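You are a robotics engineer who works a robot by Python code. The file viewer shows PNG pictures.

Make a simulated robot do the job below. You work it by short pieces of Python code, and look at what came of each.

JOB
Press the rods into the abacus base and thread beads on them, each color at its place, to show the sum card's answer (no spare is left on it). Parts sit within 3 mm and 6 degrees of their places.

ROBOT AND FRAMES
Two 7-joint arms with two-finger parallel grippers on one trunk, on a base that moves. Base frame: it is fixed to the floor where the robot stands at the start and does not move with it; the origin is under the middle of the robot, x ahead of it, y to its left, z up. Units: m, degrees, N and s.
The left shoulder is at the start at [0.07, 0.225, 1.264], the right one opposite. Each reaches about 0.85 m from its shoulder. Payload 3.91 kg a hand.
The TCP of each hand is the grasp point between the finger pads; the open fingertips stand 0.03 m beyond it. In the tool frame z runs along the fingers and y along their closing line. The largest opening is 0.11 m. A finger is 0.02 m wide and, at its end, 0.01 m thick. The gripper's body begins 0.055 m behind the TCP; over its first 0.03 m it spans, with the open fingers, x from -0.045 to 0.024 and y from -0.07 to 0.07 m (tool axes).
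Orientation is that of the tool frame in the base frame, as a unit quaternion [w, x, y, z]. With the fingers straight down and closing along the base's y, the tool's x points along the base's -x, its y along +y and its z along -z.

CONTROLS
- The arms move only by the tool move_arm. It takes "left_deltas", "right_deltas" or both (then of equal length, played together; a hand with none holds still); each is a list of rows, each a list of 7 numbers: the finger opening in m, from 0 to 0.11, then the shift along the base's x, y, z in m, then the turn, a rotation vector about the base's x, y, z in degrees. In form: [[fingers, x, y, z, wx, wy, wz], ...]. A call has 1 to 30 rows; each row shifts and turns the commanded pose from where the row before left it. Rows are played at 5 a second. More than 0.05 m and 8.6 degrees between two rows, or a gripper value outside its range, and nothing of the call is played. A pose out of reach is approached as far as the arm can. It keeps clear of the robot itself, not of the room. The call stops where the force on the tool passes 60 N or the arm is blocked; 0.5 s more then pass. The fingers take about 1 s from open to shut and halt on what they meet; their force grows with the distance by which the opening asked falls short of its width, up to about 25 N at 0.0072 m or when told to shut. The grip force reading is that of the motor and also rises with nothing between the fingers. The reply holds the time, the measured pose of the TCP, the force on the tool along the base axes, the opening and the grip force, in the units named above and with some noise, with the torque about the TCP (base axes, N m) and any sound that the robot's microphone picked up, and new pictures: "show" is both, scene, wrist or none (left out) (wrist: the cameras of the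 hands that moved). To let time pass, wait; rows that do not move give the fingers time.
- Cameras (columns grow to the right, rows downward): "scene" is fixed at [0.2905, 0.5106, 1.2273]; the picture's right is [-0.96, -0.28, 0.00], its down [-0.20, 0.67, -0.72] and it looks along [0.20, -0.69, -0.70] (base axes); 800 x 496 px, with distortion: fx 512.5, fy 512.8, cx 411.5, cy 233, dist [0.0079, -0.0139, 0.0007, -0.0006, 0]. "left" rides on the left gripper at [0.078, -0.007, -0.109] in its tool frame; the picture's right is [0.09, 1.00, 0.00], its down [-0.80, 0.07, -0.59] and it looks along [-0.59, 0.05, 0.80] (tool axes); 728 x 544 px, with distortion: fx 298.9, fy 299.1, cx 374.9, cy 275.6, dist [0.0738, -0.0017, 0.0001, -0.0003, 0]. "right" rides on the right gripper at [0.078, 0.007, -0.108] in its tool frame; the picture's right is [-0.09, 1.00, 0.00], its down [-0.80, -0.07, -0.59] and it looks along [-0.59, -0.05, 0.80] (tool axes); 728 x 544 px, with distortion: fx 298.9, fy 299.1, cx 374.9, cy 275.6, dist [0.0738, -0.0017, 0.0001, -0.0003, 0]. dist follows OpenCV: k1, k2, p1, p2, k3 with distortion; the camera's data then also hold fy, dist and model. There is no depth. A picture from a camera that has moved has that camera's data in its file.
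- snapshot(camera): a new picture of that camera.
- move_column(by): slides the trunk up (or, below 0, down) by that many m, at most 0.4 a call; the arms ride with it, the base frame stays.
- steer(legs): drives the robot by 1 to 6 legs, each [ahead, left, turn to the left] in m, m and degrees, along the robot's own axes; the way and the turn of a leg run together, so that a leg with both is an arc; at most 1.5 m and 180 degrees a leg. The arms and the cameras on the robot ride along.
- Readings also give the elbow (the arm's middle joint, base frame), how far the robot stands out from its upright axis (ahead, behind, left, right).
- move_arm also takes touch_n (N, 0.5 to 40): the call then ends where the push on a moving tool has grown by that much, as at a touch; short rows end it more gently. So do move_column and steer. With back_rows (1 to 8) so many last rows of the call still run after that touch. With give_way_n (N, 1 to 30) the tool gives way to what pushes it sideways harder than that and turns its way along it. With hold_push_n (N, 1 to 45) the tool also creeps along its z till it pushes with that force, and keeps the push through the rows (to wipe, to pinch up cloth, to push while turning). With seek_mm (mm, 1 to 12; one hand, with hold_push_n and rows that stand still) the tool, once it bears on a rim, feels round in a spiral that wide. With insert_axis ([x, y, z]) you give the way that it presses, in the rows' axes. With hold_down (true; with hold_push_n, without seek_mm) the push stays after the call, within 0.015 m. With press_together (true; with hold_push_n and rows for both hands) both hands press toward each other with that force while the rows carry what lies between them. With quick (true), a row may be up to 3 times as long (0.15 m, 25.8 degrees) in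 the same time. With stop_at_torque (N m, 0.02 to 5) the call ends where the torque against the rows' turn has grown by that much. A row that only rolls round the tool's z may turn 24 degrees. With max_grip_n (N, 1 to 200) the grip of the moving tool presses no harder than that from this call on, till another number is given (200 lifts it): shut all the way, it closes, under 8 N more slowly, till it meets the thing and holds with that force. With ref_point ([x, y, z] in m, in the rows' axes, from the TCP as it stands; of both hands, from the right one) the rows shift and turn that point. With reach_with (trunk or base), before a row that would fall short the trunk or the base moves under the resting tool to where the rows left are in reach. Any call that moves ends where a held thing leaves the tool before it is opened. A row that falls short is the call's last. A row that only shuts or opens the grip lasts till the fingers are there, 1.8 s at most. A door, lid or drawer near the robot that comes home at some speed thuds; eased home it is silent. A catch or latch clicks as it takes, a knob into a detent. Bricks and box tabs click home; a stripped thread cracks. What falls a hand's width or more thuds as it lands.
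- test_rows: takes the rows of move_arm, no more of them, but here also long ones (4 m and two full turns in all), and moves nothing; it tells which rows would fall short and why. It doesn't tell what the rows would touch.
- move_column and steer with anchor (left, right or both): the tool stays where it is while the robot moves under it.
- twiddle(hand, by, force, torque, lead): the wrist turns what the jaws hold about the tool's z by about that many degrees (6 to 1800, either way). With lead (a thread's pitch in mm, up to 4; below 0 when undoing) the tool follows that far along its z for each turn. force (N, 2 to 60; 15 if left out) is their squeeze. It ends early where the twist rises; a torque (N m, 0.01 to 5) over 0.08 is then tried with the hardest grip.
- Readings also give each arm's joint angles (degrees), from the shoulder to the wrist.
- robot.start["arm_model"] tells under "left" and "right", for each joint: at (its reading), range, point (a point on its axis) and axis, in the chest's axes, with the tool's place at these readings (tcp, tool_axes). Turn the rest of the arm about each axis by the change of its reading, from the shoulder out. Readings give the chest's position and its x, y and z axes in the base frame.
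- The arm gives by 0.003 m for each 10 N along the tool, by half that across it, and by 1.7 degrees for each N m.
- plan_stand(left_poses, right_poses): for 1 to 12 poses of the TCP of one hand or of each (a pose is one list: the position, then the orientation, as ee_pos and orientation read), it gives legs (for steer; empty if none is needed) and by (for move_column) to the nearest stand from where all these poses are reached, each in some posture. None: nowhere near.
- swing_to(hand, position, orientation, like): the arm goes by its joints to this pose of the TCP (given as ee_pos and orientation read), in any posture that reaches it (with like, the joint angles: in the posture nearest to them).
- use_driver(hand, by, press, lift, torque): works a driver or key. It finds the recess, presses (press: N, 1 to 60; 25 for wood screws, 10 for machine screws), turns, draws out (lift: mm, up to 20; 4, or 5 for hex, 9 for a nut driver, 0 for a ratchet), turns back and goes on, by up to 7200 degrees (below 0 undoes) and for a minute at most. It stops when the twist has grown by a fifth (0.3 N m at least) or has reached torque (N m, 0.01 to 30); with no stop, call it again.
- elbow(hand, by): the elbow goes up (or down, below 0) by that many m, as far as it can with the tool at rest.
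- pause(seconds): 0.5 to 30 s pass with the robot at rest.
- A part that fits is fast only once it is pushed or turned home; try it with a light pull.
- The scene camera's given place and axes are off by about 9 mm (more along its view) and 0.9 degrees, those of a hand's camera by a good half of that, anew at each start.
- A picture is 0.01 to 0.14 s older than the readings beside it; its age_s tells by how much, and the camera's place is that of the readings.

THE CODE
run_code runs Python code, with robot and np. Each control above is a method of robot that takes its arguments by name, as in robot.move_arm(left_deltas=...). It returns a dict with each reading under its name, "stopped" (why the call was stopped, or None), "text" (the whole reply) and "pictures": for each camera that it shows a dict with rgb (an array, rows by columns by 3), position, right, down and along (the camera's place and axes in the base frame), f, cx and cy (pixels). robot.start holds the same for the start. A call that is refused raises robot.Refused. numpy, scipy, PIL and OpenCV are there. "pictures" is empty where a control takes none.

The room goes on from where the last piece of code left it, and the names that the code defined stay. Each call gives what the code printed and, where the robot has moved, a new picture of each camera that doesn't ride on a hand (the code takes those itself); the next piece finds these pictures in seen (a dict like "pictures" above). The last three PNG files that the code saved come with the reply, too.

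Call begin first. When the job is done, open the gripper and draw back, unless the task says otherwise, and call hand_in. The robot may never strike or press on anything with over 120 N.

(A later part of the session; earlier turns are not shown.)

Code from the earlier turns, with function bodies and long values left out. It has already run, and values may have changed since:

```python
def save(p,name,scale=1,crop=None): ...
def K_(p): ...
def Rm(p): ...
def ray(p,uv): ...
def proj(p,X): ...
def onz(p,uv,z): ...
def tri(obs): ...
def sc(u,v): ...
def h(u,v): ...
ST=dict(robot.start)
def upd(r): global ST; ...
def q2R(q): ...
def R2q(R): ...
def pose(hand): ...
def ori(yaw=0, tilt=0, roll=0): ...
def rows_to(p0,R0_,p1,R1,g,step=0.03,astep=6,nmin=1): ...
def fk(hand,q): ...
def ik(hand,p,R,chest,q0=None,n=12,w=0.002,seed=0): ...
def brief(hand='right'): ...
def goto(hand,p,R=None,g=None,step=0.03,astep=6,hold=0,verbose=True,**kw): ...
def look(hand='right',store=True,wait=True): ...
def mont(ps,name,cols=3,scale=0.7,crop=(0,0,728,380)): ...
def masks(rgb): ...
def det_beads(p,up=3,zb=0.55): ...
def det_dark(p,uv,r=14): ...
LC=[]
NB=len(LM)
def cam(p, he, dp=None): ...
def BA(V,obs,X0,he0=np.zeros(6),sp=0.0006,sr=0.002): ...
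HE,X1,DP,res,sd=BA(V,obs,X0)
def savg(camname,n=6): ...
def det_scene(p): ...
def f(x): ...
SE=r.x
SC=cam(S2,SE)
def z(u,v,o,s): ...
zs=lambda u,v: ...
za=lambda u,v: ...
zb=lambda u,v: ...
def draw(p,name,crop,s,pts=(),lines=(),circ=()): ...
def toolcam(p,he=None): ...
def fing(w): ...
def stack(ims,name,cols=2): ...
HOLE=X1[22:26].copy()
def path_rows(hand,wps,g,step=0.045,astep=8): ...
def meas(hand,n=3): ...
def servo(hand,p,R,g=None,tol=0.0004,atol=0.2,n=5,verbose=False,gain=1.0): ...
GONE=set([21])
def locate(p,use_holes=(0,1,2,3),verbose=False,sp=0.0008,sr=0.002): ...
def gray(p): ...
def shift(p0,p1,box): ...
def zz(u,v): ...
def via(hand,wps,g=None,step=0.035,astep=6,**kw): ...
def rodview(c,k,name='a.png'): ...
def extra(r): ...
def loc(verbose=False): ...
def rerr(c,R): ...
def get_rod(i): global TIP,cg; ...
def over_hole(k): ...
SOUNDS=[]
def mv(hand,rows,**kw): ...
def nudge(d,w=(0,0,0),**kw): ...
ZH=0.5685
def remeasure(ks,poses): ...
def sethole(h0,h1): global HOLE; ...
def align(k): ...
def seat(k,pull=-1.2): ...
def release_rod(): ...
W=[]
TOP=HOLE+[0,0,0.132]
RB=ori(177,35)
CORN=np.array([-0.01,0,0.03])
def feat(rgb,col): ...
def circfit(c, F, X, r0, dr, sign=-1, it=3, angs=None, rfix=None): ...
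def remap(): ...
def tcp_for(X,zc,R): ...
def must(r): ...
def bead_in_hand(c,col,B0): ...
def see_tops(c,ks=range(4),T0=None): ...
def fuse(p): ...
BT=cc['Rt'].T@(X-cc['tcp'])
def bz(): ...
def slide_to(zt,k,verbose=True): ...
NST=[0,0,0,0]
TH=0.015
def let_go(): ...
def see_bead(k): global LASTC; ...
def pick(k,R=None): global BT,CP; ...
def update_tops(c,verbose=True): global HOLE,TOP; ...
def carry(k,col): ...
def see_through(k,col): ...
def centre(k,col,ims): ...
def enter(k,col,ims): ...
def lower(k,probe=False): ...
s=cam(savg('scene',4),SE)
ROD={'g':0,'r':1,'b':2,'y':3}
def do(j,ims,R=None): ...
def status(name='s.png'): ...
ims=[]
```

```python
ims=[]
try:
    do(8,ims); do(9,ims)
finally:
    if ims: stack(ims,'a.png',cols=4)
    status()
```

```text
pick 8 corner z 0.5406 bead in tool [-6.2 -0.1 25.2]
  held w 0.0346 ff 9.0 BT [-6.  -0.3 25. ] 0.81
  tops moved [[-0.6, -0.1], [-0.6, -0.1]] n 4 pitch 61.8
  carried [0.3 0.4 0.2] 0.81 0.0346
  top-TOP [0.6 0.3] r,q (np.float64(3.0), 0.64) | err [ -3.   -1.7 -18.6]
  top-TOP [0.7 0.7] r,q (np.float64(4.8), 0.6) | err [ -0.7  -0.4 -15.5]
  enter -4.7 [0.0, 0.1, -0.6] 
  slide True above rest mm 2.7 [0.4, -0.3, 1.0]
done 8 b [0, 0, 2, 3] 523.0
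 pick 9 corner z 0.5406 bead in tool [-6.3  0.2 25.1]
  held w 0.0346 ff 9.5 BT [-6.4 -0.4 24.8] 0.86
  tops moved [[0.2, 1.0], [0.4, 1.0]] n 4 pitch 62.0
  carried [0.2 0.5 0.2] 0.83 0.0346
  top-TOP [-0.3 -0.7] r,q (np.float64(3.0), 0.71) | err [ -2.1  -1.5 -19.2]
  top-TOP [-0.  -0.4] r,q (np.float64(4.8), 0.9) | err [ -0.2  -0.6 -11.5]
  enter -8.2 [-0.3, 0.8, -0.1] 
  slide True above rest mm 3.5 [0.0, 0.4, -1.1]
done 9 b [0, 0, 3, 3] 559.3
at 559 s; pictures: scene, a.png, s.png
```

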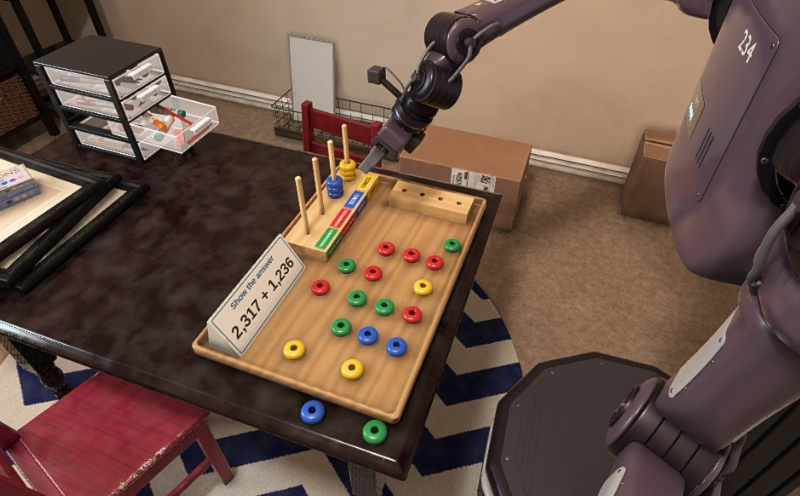

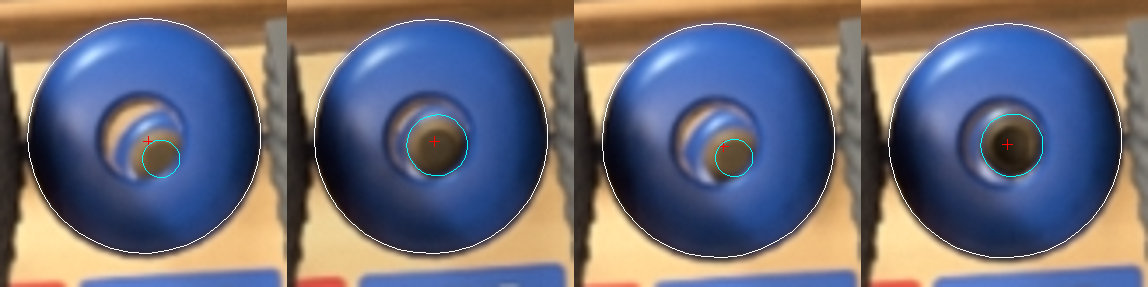

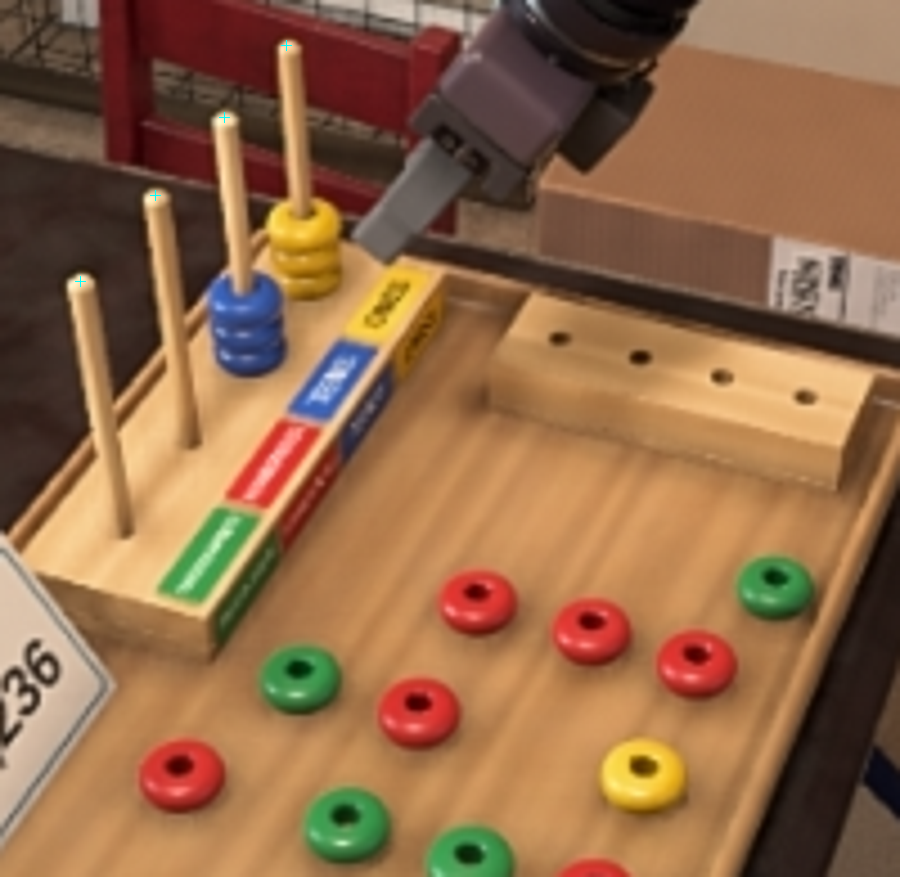

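```python
ims=[]
try:
    do(6,ims); do(5,ims)
finally:
    if ims: stack(ims,'a.png',cols=4)
    status()
```

```text
pick 6 corner z 0.54 bead in tool [-5.8  0.1 26.2]
  held w 0.0343 ff 8.8 BT [-6.2 -0.3 26.7] 0.88
  tops moved [[0.1, -1.0], [0.2, -1.0]] n 4 pitch 61.9
  carried [0.2 0.3 0.1] 0.83 0.0343
  top-TOP [0.7 0.3] r,q (np.float64(4.8), 0.6) | err [ -0.5  -0.6 -20.9]
  top-TOP [-0.4  0.6] r,q (np.float64(4.8), 0.82) | err [ -0.9  -0.2 -11.5]
  enter 3.1 [-0.5, 0.0, 0.2] STOP
  top-TOP [0. 0.] r,q None | err [ -0.1  -1.2 -13.5]
  top-TOP [0. 0.] r,q None | err [ -0.7   0.5 -12.9]
  top-TOP [0. 0.] r,q None | err [ -0.8   0.5 -12.9]
  top-TOP [0. 0.] r,q None | err [ -0.8   0.4 -12.9]
  enter -5.5 [0.0, -0.8, 0.1] 
  slide True above rest mm 4.0 [0.3, -0.4, 0.5]
done 6 b [0, 0, 4, 3] 601.6
 pick 5 corner z 0.541 bead in tool [-5.9 -0.7 25.9]
  held w 0.0345 ff 9.7 BT [-5.5 -0.3 25. ] 0.83
  tops moved [[-0.4, 0.9], [-0.5, 0.9]] n 4 pitch 61.7
  carried [0.2 0.4 0.1] 0.81 0.0345
  top-TOP [0. 0.] r,q None | err [ -0.8   1.8 -21.1]
  top-TOP [ 0.1 -1.3] r,q (np.float64(4.8), 1.0) | err [ -0.4  -0.5 -10.9]
  enter -7.5 [0.0, -0.3, 0.4] 
  slide True above rest mm 4.1 [0.6, -0.1, -0.1]
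done 5 b [0, 0, 5, 3] 636.9
at 637 s; pictures: scene, a.png, s.png
```

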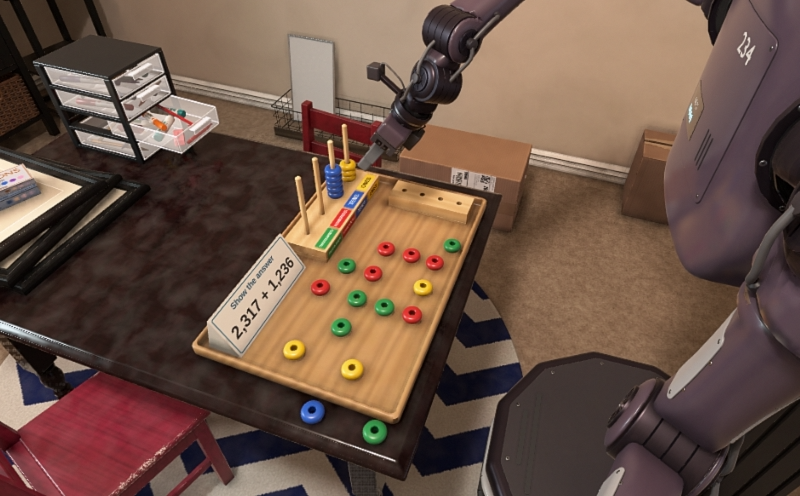

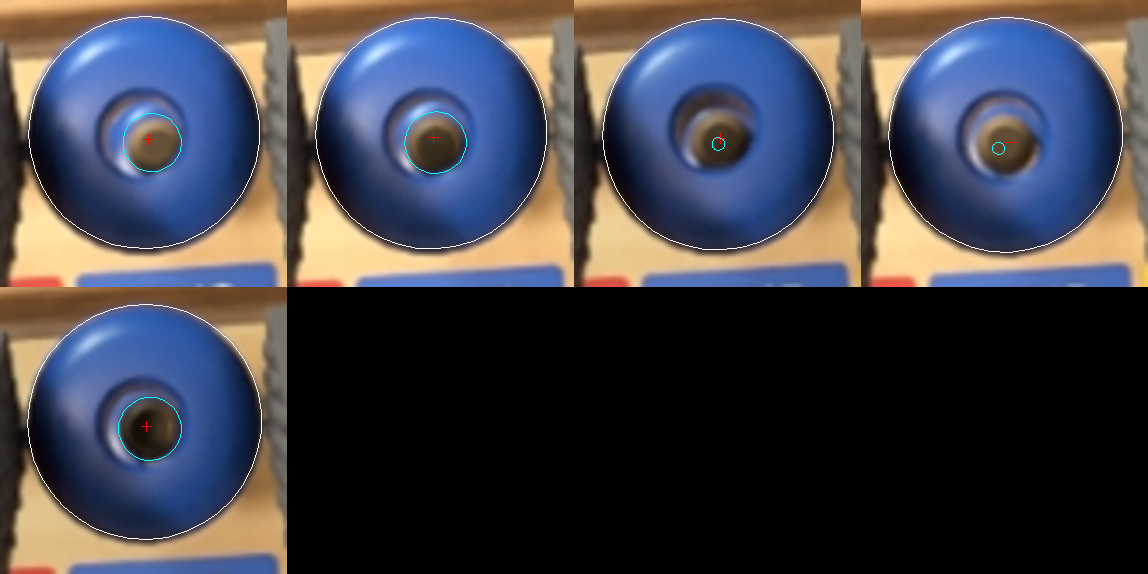

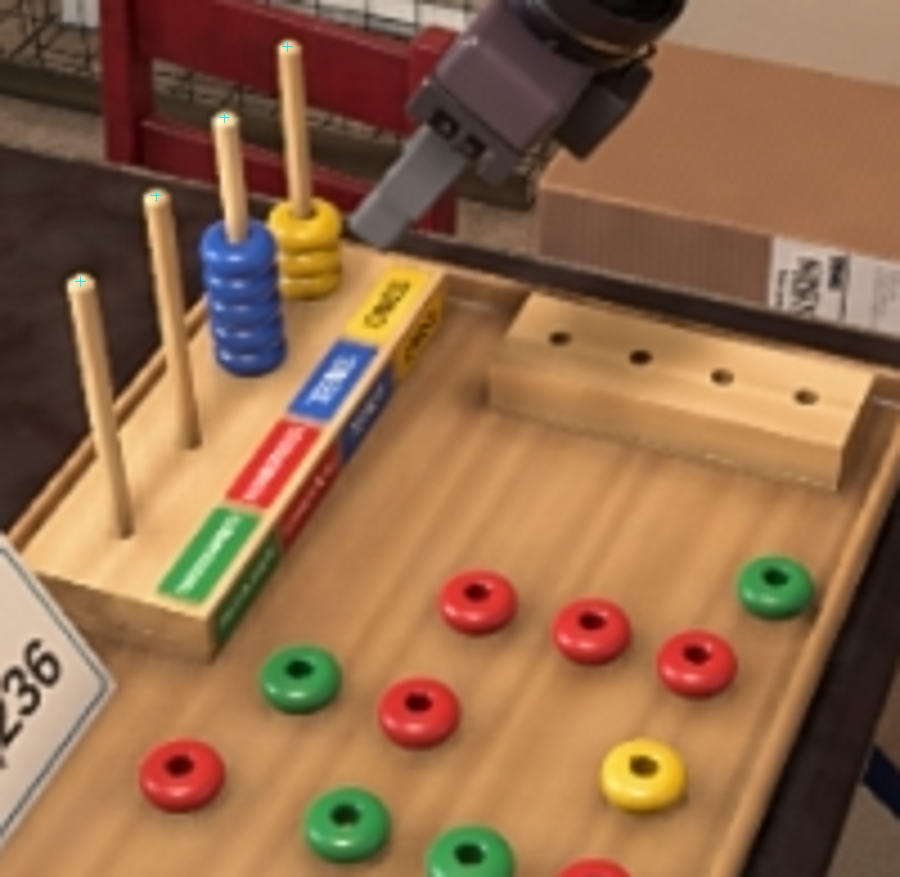

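```python
ims=[]
try:
    do(17,ims); do(11,ims); do(16,ims)
finally:
    if ims: stack(ims,'a.png',cols=4)
    status()
```

```text
pick 17 corner z 0.5386 bead in tool [-6.2  0.6 25.3]
  held w 0.0344 ff 8.7 BT [-6.3  0.2 24.5] 0.92
  tops moved [[0.8, -0.9], [0.8, -0.9]] n 4 pitch 62.1
  carried [-0.1 -0.1 -0.1] 0.92 0.0344
  top-TOP [-0.5  0.2] r,q (np.float64(4.8), 0.82) | err [ -0.5   1.5 -21.1]
  top-TOP [-1.1 -0.6] r,q (np.float64(4.7), 0.96) | err [  0.    0.4 -12. ]
  enter -2.2 [-0.9, -0.1, 0.8] 
  slide True above rest mm 4.0 [-0.1, -0.1, 0.2]
done 17 r [0, 1, 5, 3] 674.7
 pick 11 corner z 0.5396 bead in tool [-5.8  0.4 26.7]
  held w 0.0344 ff 9.6 BT [-5.5  0.1 27.4] 0.96
  tops moved [[-0.2, 0.4], [-0.3, 0.4]] n 4 pitch 61.9
  carried [-0.1 -0.1 -0.1] 0.96 0.0344
  top-TOP [0. 0.] r,q None | err [ -0.6   1.1 -19.6]
  top-TOP [0.1 0.2] r,q (np.float64(4.6), 0.71) | err [ -0.2   0.2 -11.6]
  enter -4.7 [-0.1, 0.6, 0.3] 
  slide True above rest mm 3.1 [1.4, 0.4, 0.1]
done 11 r [0, 2, 5, 3] 712.7
 pick 16 corner z 0.5407 bead in tool [-6.7 -0.5 24.8]
  held w 0.0341 ff 9.0 BT [-6.2  0.  24.9] 0.93
  tops moved [[-0.1, 0.1], [-0.4, 0.1]] n 4 pitch 61.7
  carried [-0.1  0.  -0.1] 0.89 0.0341
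  top-TOP [0.5 0.3] r,q (np.float64(5.2), 0.75) | err [ -0.9   3.2 -20. ]
  top-TOP [ 0.6 -0.4] r,q (np.float64(4.8), 1.0) | err [ -0.6  -0.5 -11.6]
  enter -5.0 [0.1, 0.5, -1.6] 
  slide True above rest mm 2.0 [0.4, -0.4, -0.6]
done 16 r [0, 3, 5, 3] 747.7
at 748 s; pictures: scene, a.png, s.png
```

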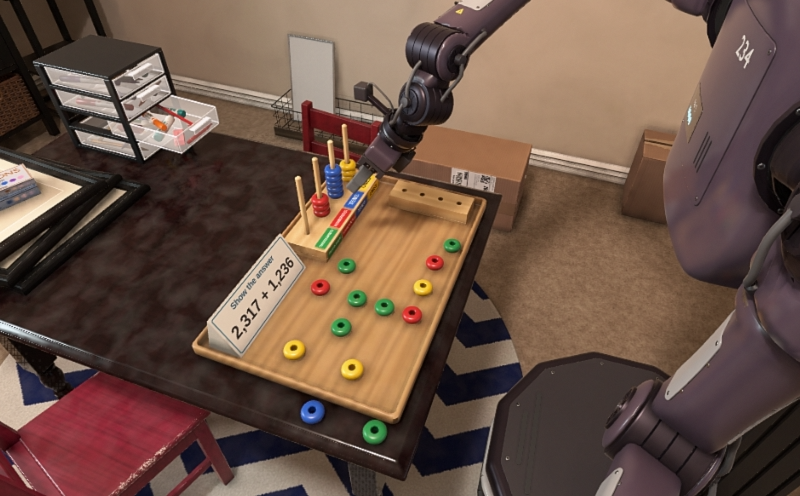

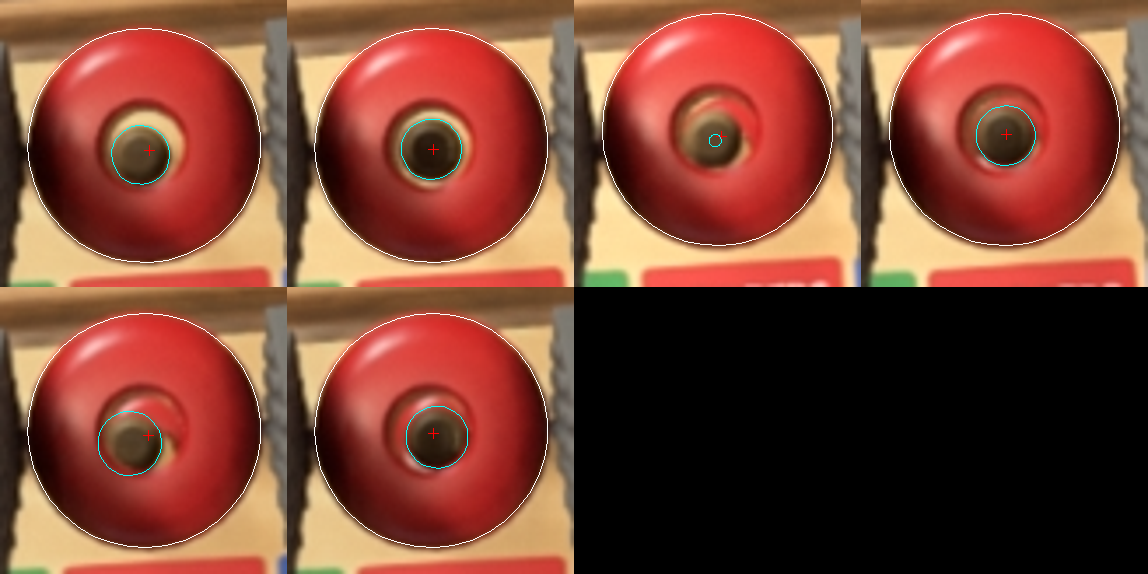

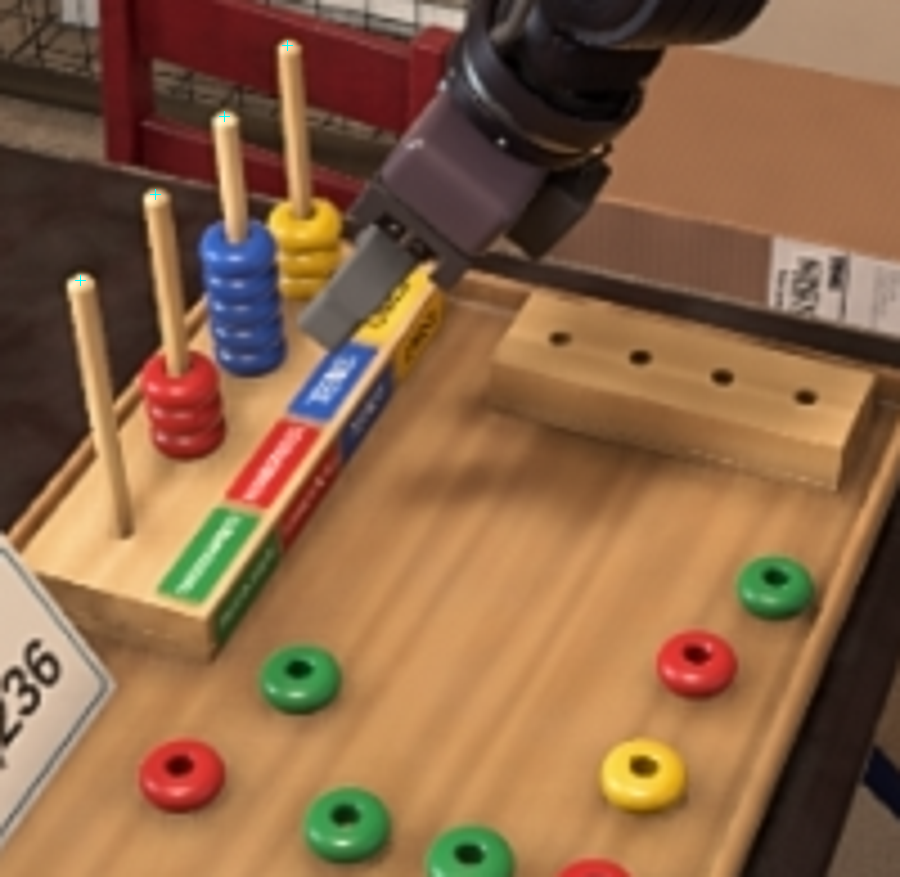

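```python
ims=[]
try:
    do(10,ims); do(15,ims)
finally:
    if ims: stack(ims,'a.png',cols=4)
    status()
# card corners from the earlier pictures
w=lambda u,v:z(u,v-1000,(40,40),2)
print('card ridge end',tri([(W[2],w(330,1248)),(SC,np.array([282,234.]))]))
print('card foot end',tri([(W[2],w(417,1378)),(SC,np.array([305,267.]))]))
```

```text
pick 10 corner z 0.5398 bead in tool [-5.5 -0.2 26.4]
  held w 0.0344 ff 9.1 BT [-5.8  0.  26.3] 0.92
  tops moved [[0.3, -0.7], [0.7, -0.7]] n 4 pitch 62.2
  carried [-0.2  0.  -0.1] 0.94 0.0344
  top-TOP [-0.1  0.6] r,q (np.float64(4.6), 0.67) | err [  0.4  -0.6 -17. ]
  top-TOP [-0.2  0.7] r,q (np.float64(4.7), 0.67) | err [  0.2  -0.2 -12.7]
  enter -5.0 [-0.7, 0.1, -0.1] 
  slide True above rest mm 3.4 [0.5, 0.1, 0.0]
done 10 r [0, 4, 5, 3] 781.6
 pick 15 corner z 0.5398 bead in tool [-6.2  0.2 24.9]
  held w 0.0341 ff 9.3 BT [-5.8  0.  26.2] 0.89
  tops moved [[0.1, 0.8], [0.0, 0.8]] n 4 pitch 62.0
  carried [-0.2 -0.  -0.2] 0.93 0.0341
  top-TOP [-0.2 -0. ] r,q (np.float64(4.8), 0.68) | err [ -0.4  -0.1 -19.1]
  top-TOP [ 0.3 -0.1] r,q (np.float64(4.8), 0.93) | err [ -0.5  -0.4 -12.2]
  enter -5.9 [0.7, 0.1, 0.0] 
  slide True above rest mm 2.9 [-0.3, 1.3, 0.6]
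done 15 r [0, 5, 5, 3] 816.8
card ridge end (array([ 0.6909, -0.0624,  0.6106]), [2.9356143266472667, 1.2581586502693172])
card foot end (array([ 0.6518, -0.0591,  0.5389]), [0.34815718497051024, 0.20120776706508434])
at 817 s; pictures: scene, a.png, s.png
```

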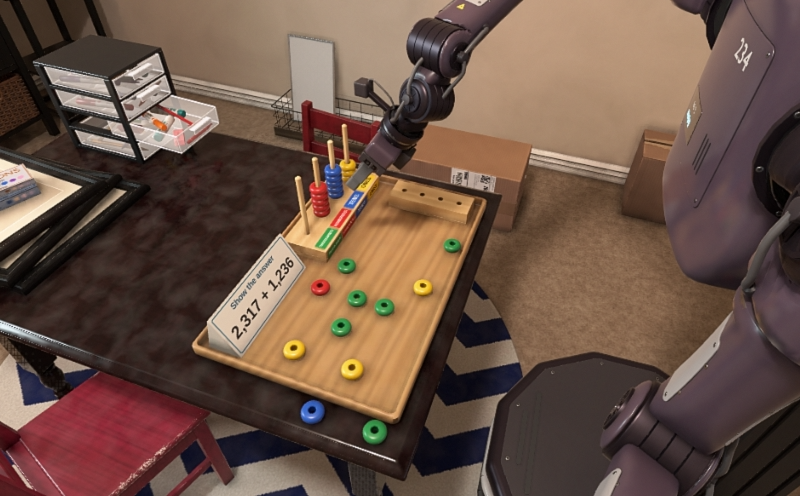

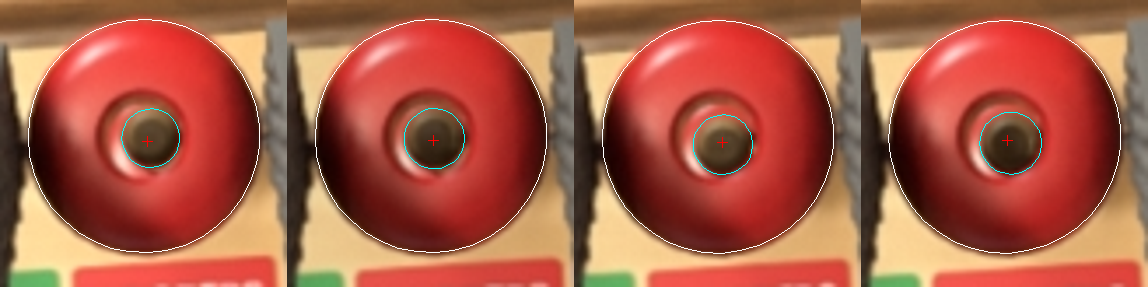

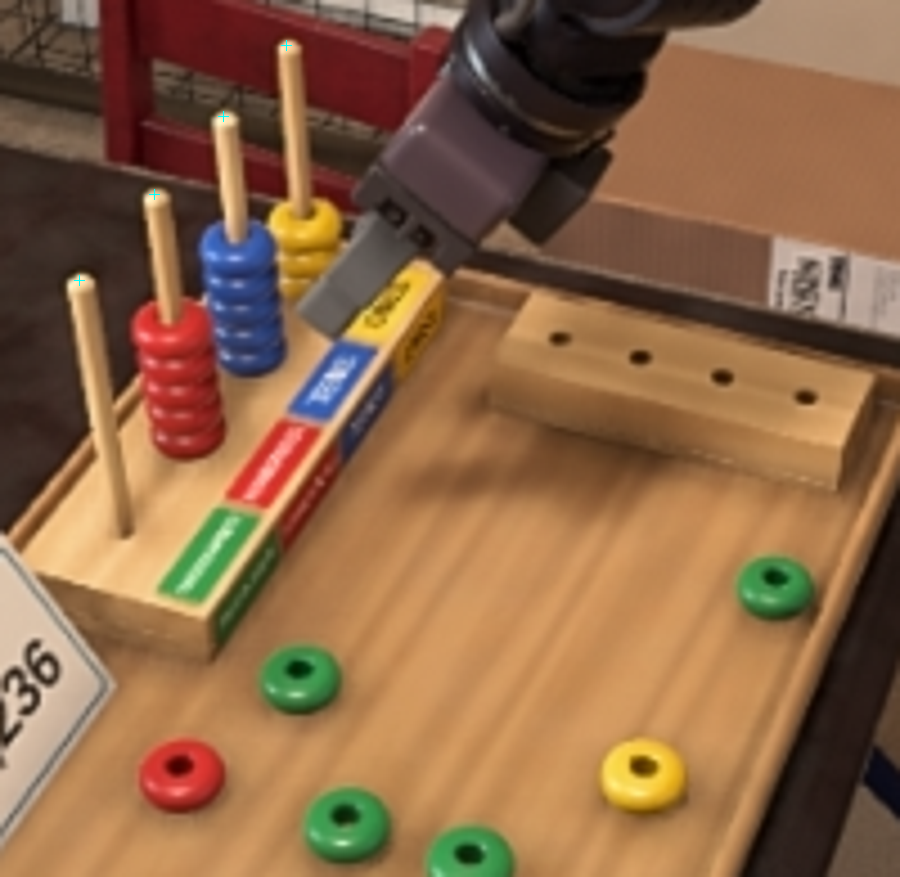

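```python
ims=[]
try:
    do(4,ims); do(3,ims); do(1,ims)
finally:
    if ims: stack(ims,'a.png',cols=4)
    status()
```

```text
pick 4 corner z 0.5408 bead in tool [-5.5 -0.3 26.2]
  held w 0.0346 ff 9.4 BT [-6.1 -0.  26.3] 0.81
  tops moved [[-0.9, 0.8], [-0.8, 0.8]] n 4 pitch 61.7
  carried [0.2 0.1 0.2] 0.9 0.0346
  top-TOP [0. 0.] r,q None | err [ -2.1  -0.1 -19.5]
  top-TOP [ 0.4 -0.9] r,q (np.float64(4.6), 0.74) | err [ -0.4  -1.2 -13.2]
  top-TOP [ 0.2 -1.6] r,q (np.float64(4.7), 1.0) | err [ -0.8  -0.1 -13.5]
  enter -5.2 [0.1, 0.4, -0.6] 
  slide True above rest mm 3.2 [-0.8, 1.1, -0.5]
done 4 g [1, 5, 5, 3] 854.6
 pick 3 corner z 0.5396 bead in tool [-6.6 -0.4 26.1]
  held w 0.0345 ff 9.5 BT [-6.5 -0.  26.1] 0.74
  tops moved [[-0.4, -0.9], [-0.4, -0.9]] n 4 pitch 61.9
  carried [0.  0.1 0. ] 0.93 0.0345
  top-TOP [ 0.5 -0. ] r,q (np.float64(4.8), 0.6) | err [ -0.9   0.9 -21.2]
  top-TOP [1.4 1.1] r,q (np.float64(4.8), 0.79) | err [ -1.    0.1 -11.5]
  enter -6.8 [-1.2, 0.7, 0.6] 
  slide True above rest mm 2.8 [-1.2, -0.4, 0.2]
done 3 g [2, 5, 5, 3] 892.0
 pick 1 corner z 0.5406 bead in tool [-5.3 -0.  25.7]
  held w 0.0345 ff 9.7 BT [-5.8 -0.2 26.2] 0.75
  tops moved [[1.2, -0.6], [1.1, -0.5]] n 4 pitch 61.9
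  carried [0.1 0.3 0.1] 0.94 0.0345
  top-TOP [-0.6  0.7] r,q (np.float64(4.8), 0.68) | err [ -0.6   1.2 -19.3]
  top-TOP [-0.1  0.2] r,q (np.float64(4.8), 1.0) | err [ -0.4  -0.2 -12.5]
  enter -3.2 [1.8, -0.3, -0.2] 
  slide True above rest mm 3.7 [0.0, -0.5, -0.1]
done 1 g [3, 5, 5, 3] 926.2
at 926 s; pictures: scene, a.png, s.png
```

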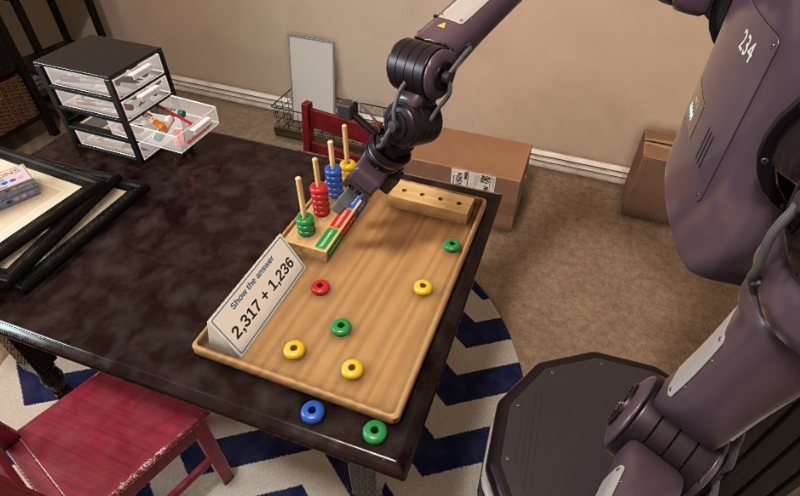

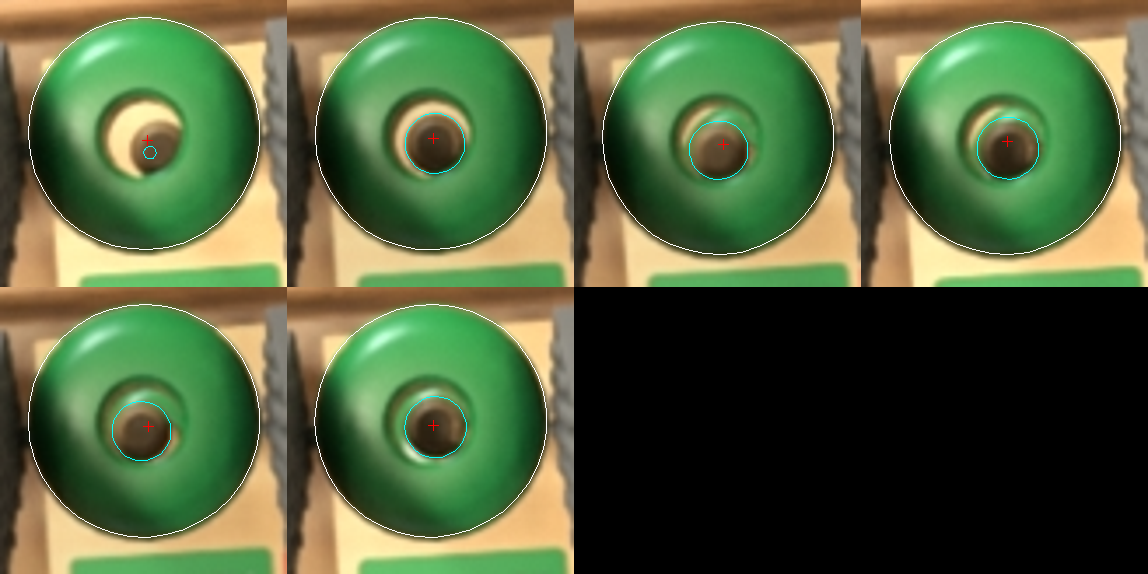

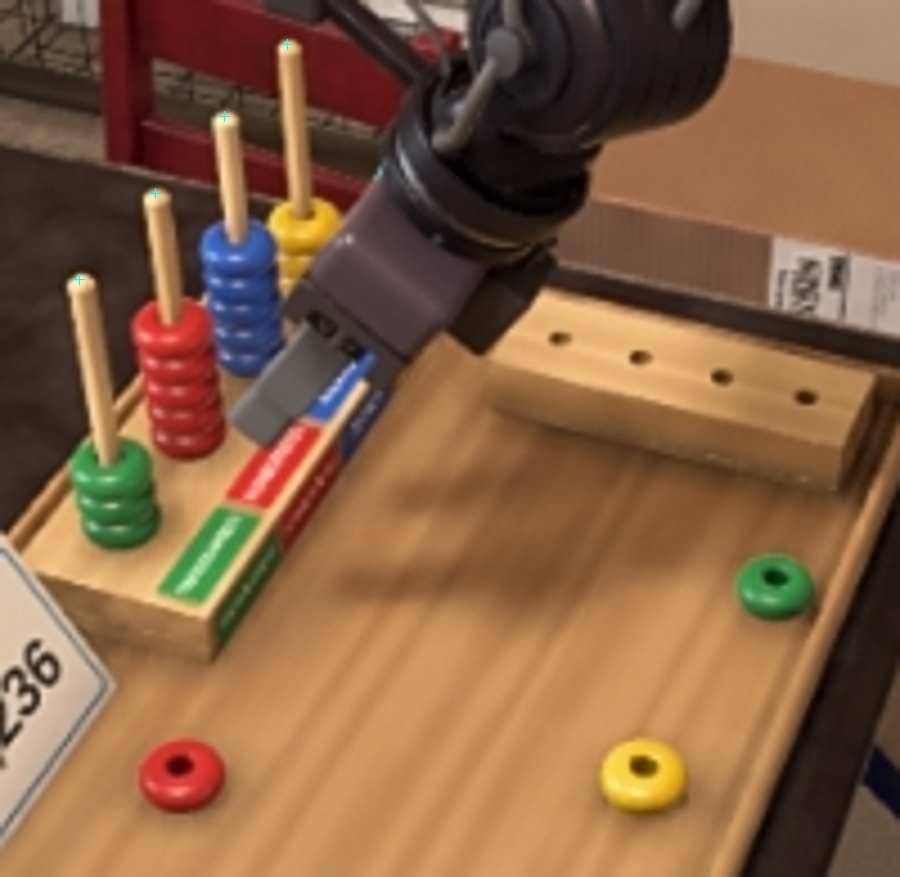

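```python
via('right',[([0.53,-0.19,0.68],ori(177,45)),([0.53,-0.19,0.625],ori(177,62))],g=0.11)
p=look(store=False); p['rgb']=savg('right',5)['rgb']; c=fuse(p)
pts=[(HOLE[k]+[0,0,TH*(i+.5)],'white') for k in range(4) for i in range(NST[k])]+[(T,'cyan') for T in TOP]
draw(c,'a.png',(0,0,728,330),2)
draw(c,'b.png',(180,0,620,260),3,pts=pts)
via('right',[([0.50,-0.20,0.72],ori(177,45)),([0.46,-0.24,0.82],ori(177,30))],g=0.11)
upd(robot.pause(seconds=2)); print(brief()); print(brief('left')); print(SOUNDS)
s=cam(savg('scene',5),SE)
draw(s,'s.png',(180,110,510,450),3.2,circ=[(X1[j],0.017,'white') for j in range(NB) if j not in GONE or j==21],pts=[(T,'cyan') for T in TOP])
```

```text
t=933.2 p=[ 0.4603 -0.2395  0.821 ] z=[ 0.5019 -0.0197 -0.8647] F=[0.4, -0.4, -0.2] T=[-0.02, -0.04, -0.03] w=0.1098 ff=0.0 j=[96.4, 67.2, -94.5, 129.4, -75.7, -24.1, -27.6] stop=None
t=933.2 p=[0.3583 0.6194 0.7004] z=[ 0.4958  0.5014 -0.7091] F=[0.4, 0.0, 0.1] T=[-0.01, -0.01, -0.01] w=0.1101 ff=0.0 j=[5.7, -5.4, 65.1, 110.1, -19.1, -64.2, -2.8] stop=None
[(226.1, 'heard: snap'), (275.9, 'heard: snap')]
at 933 s; pictures: scene, a.png, b.png, s.png
```

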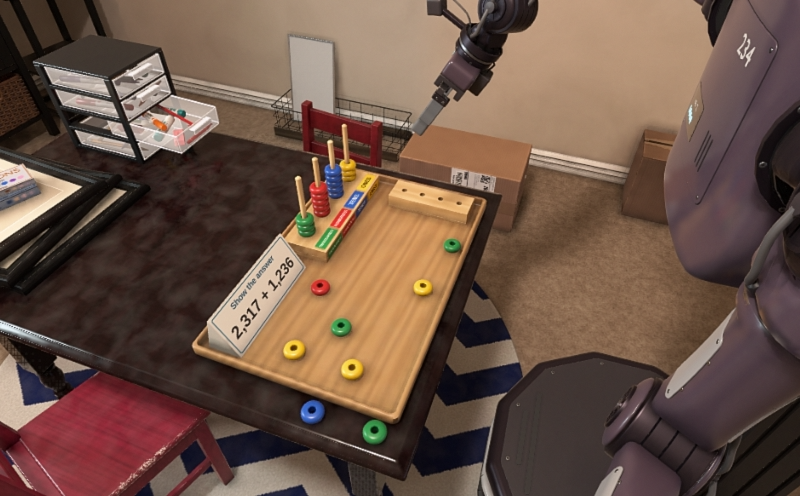

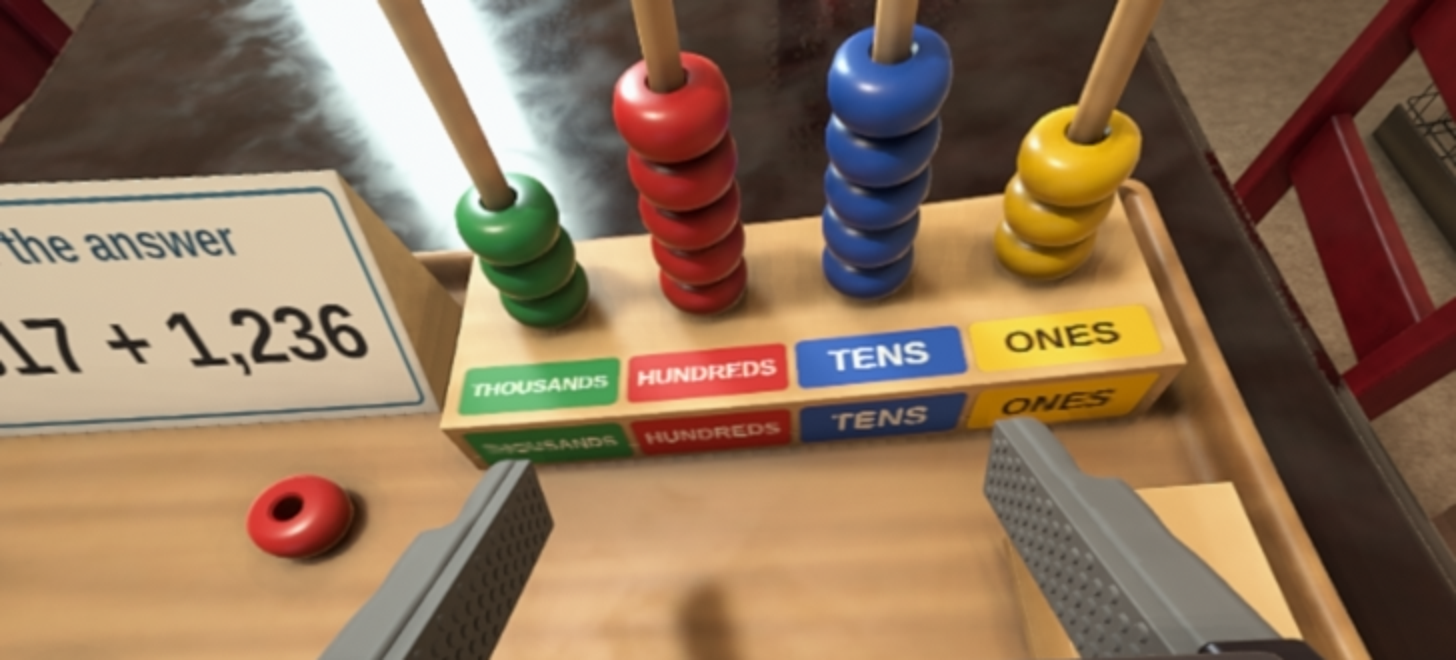

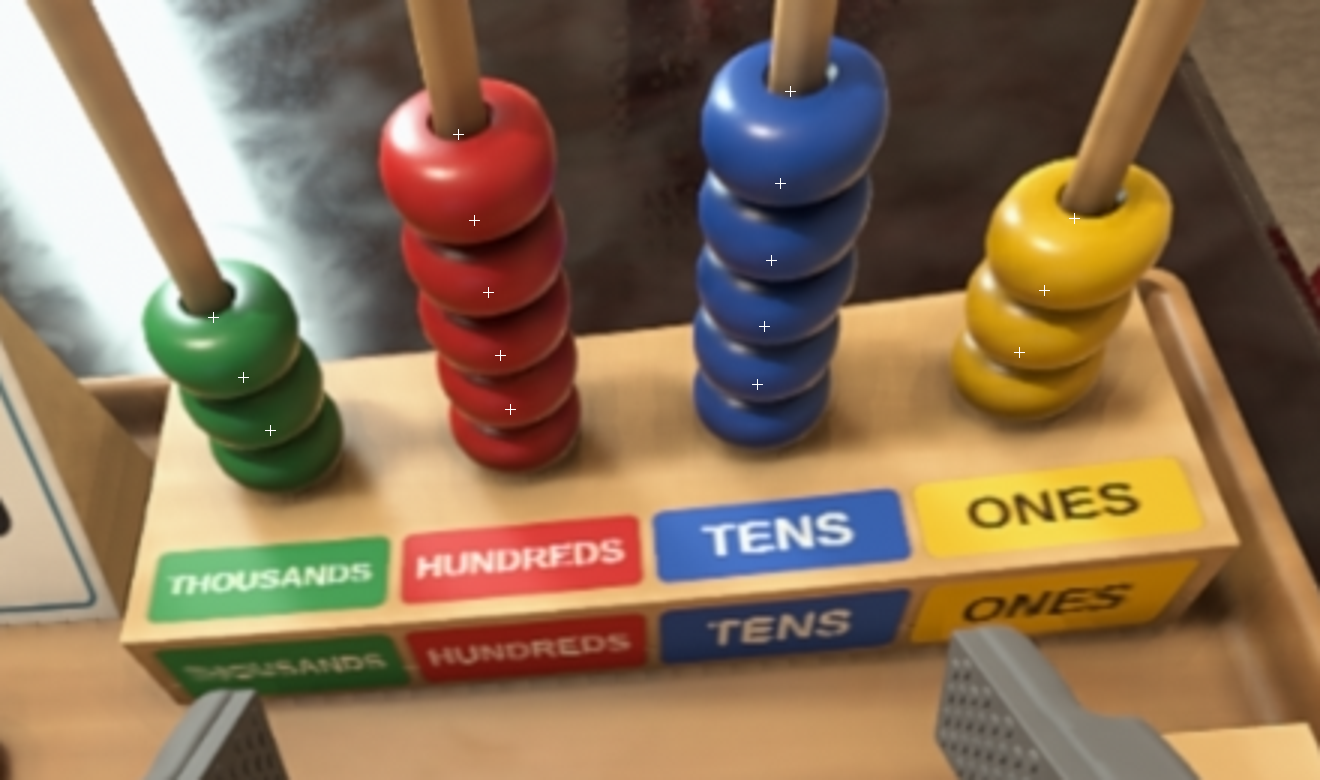

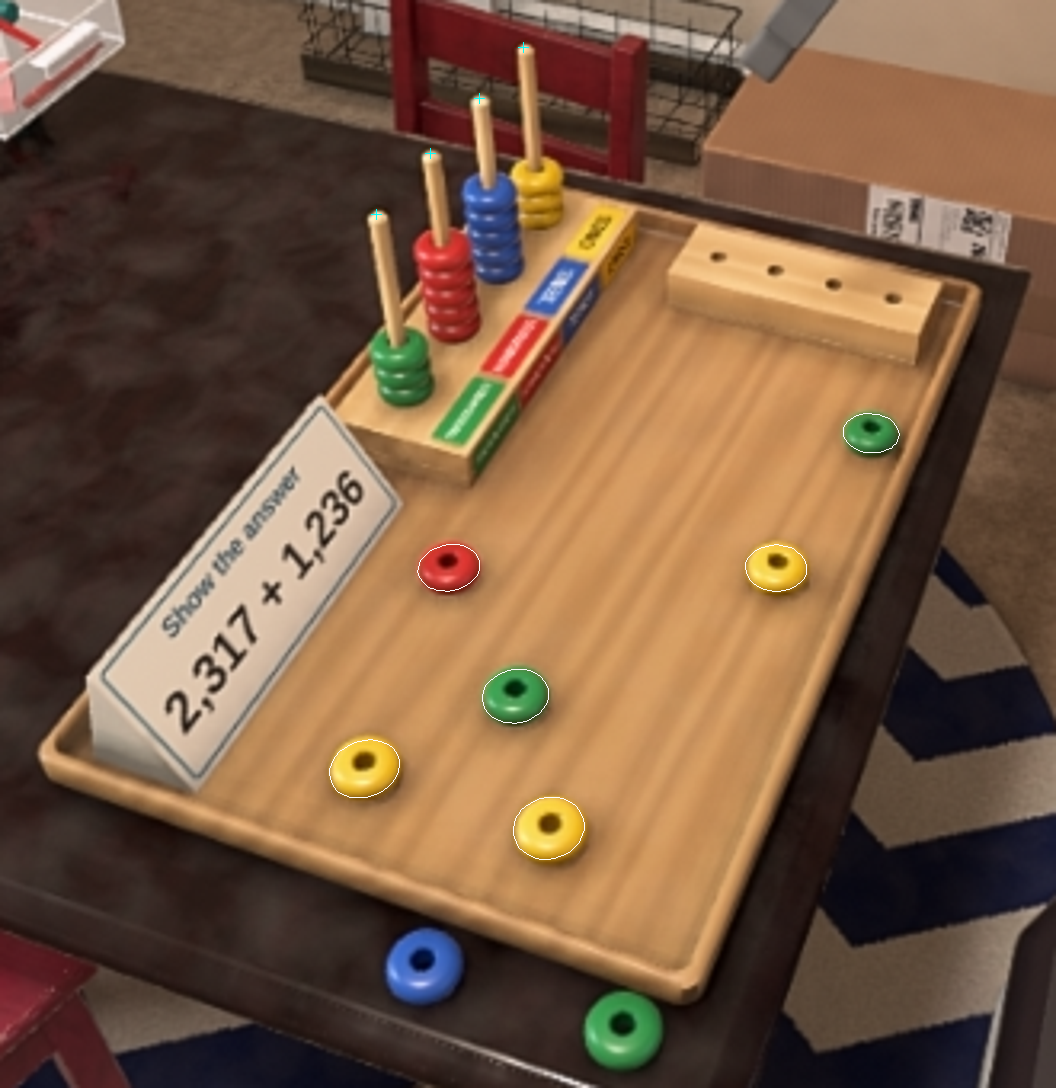

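Request:
hand_in()

```text
Handed in.
```

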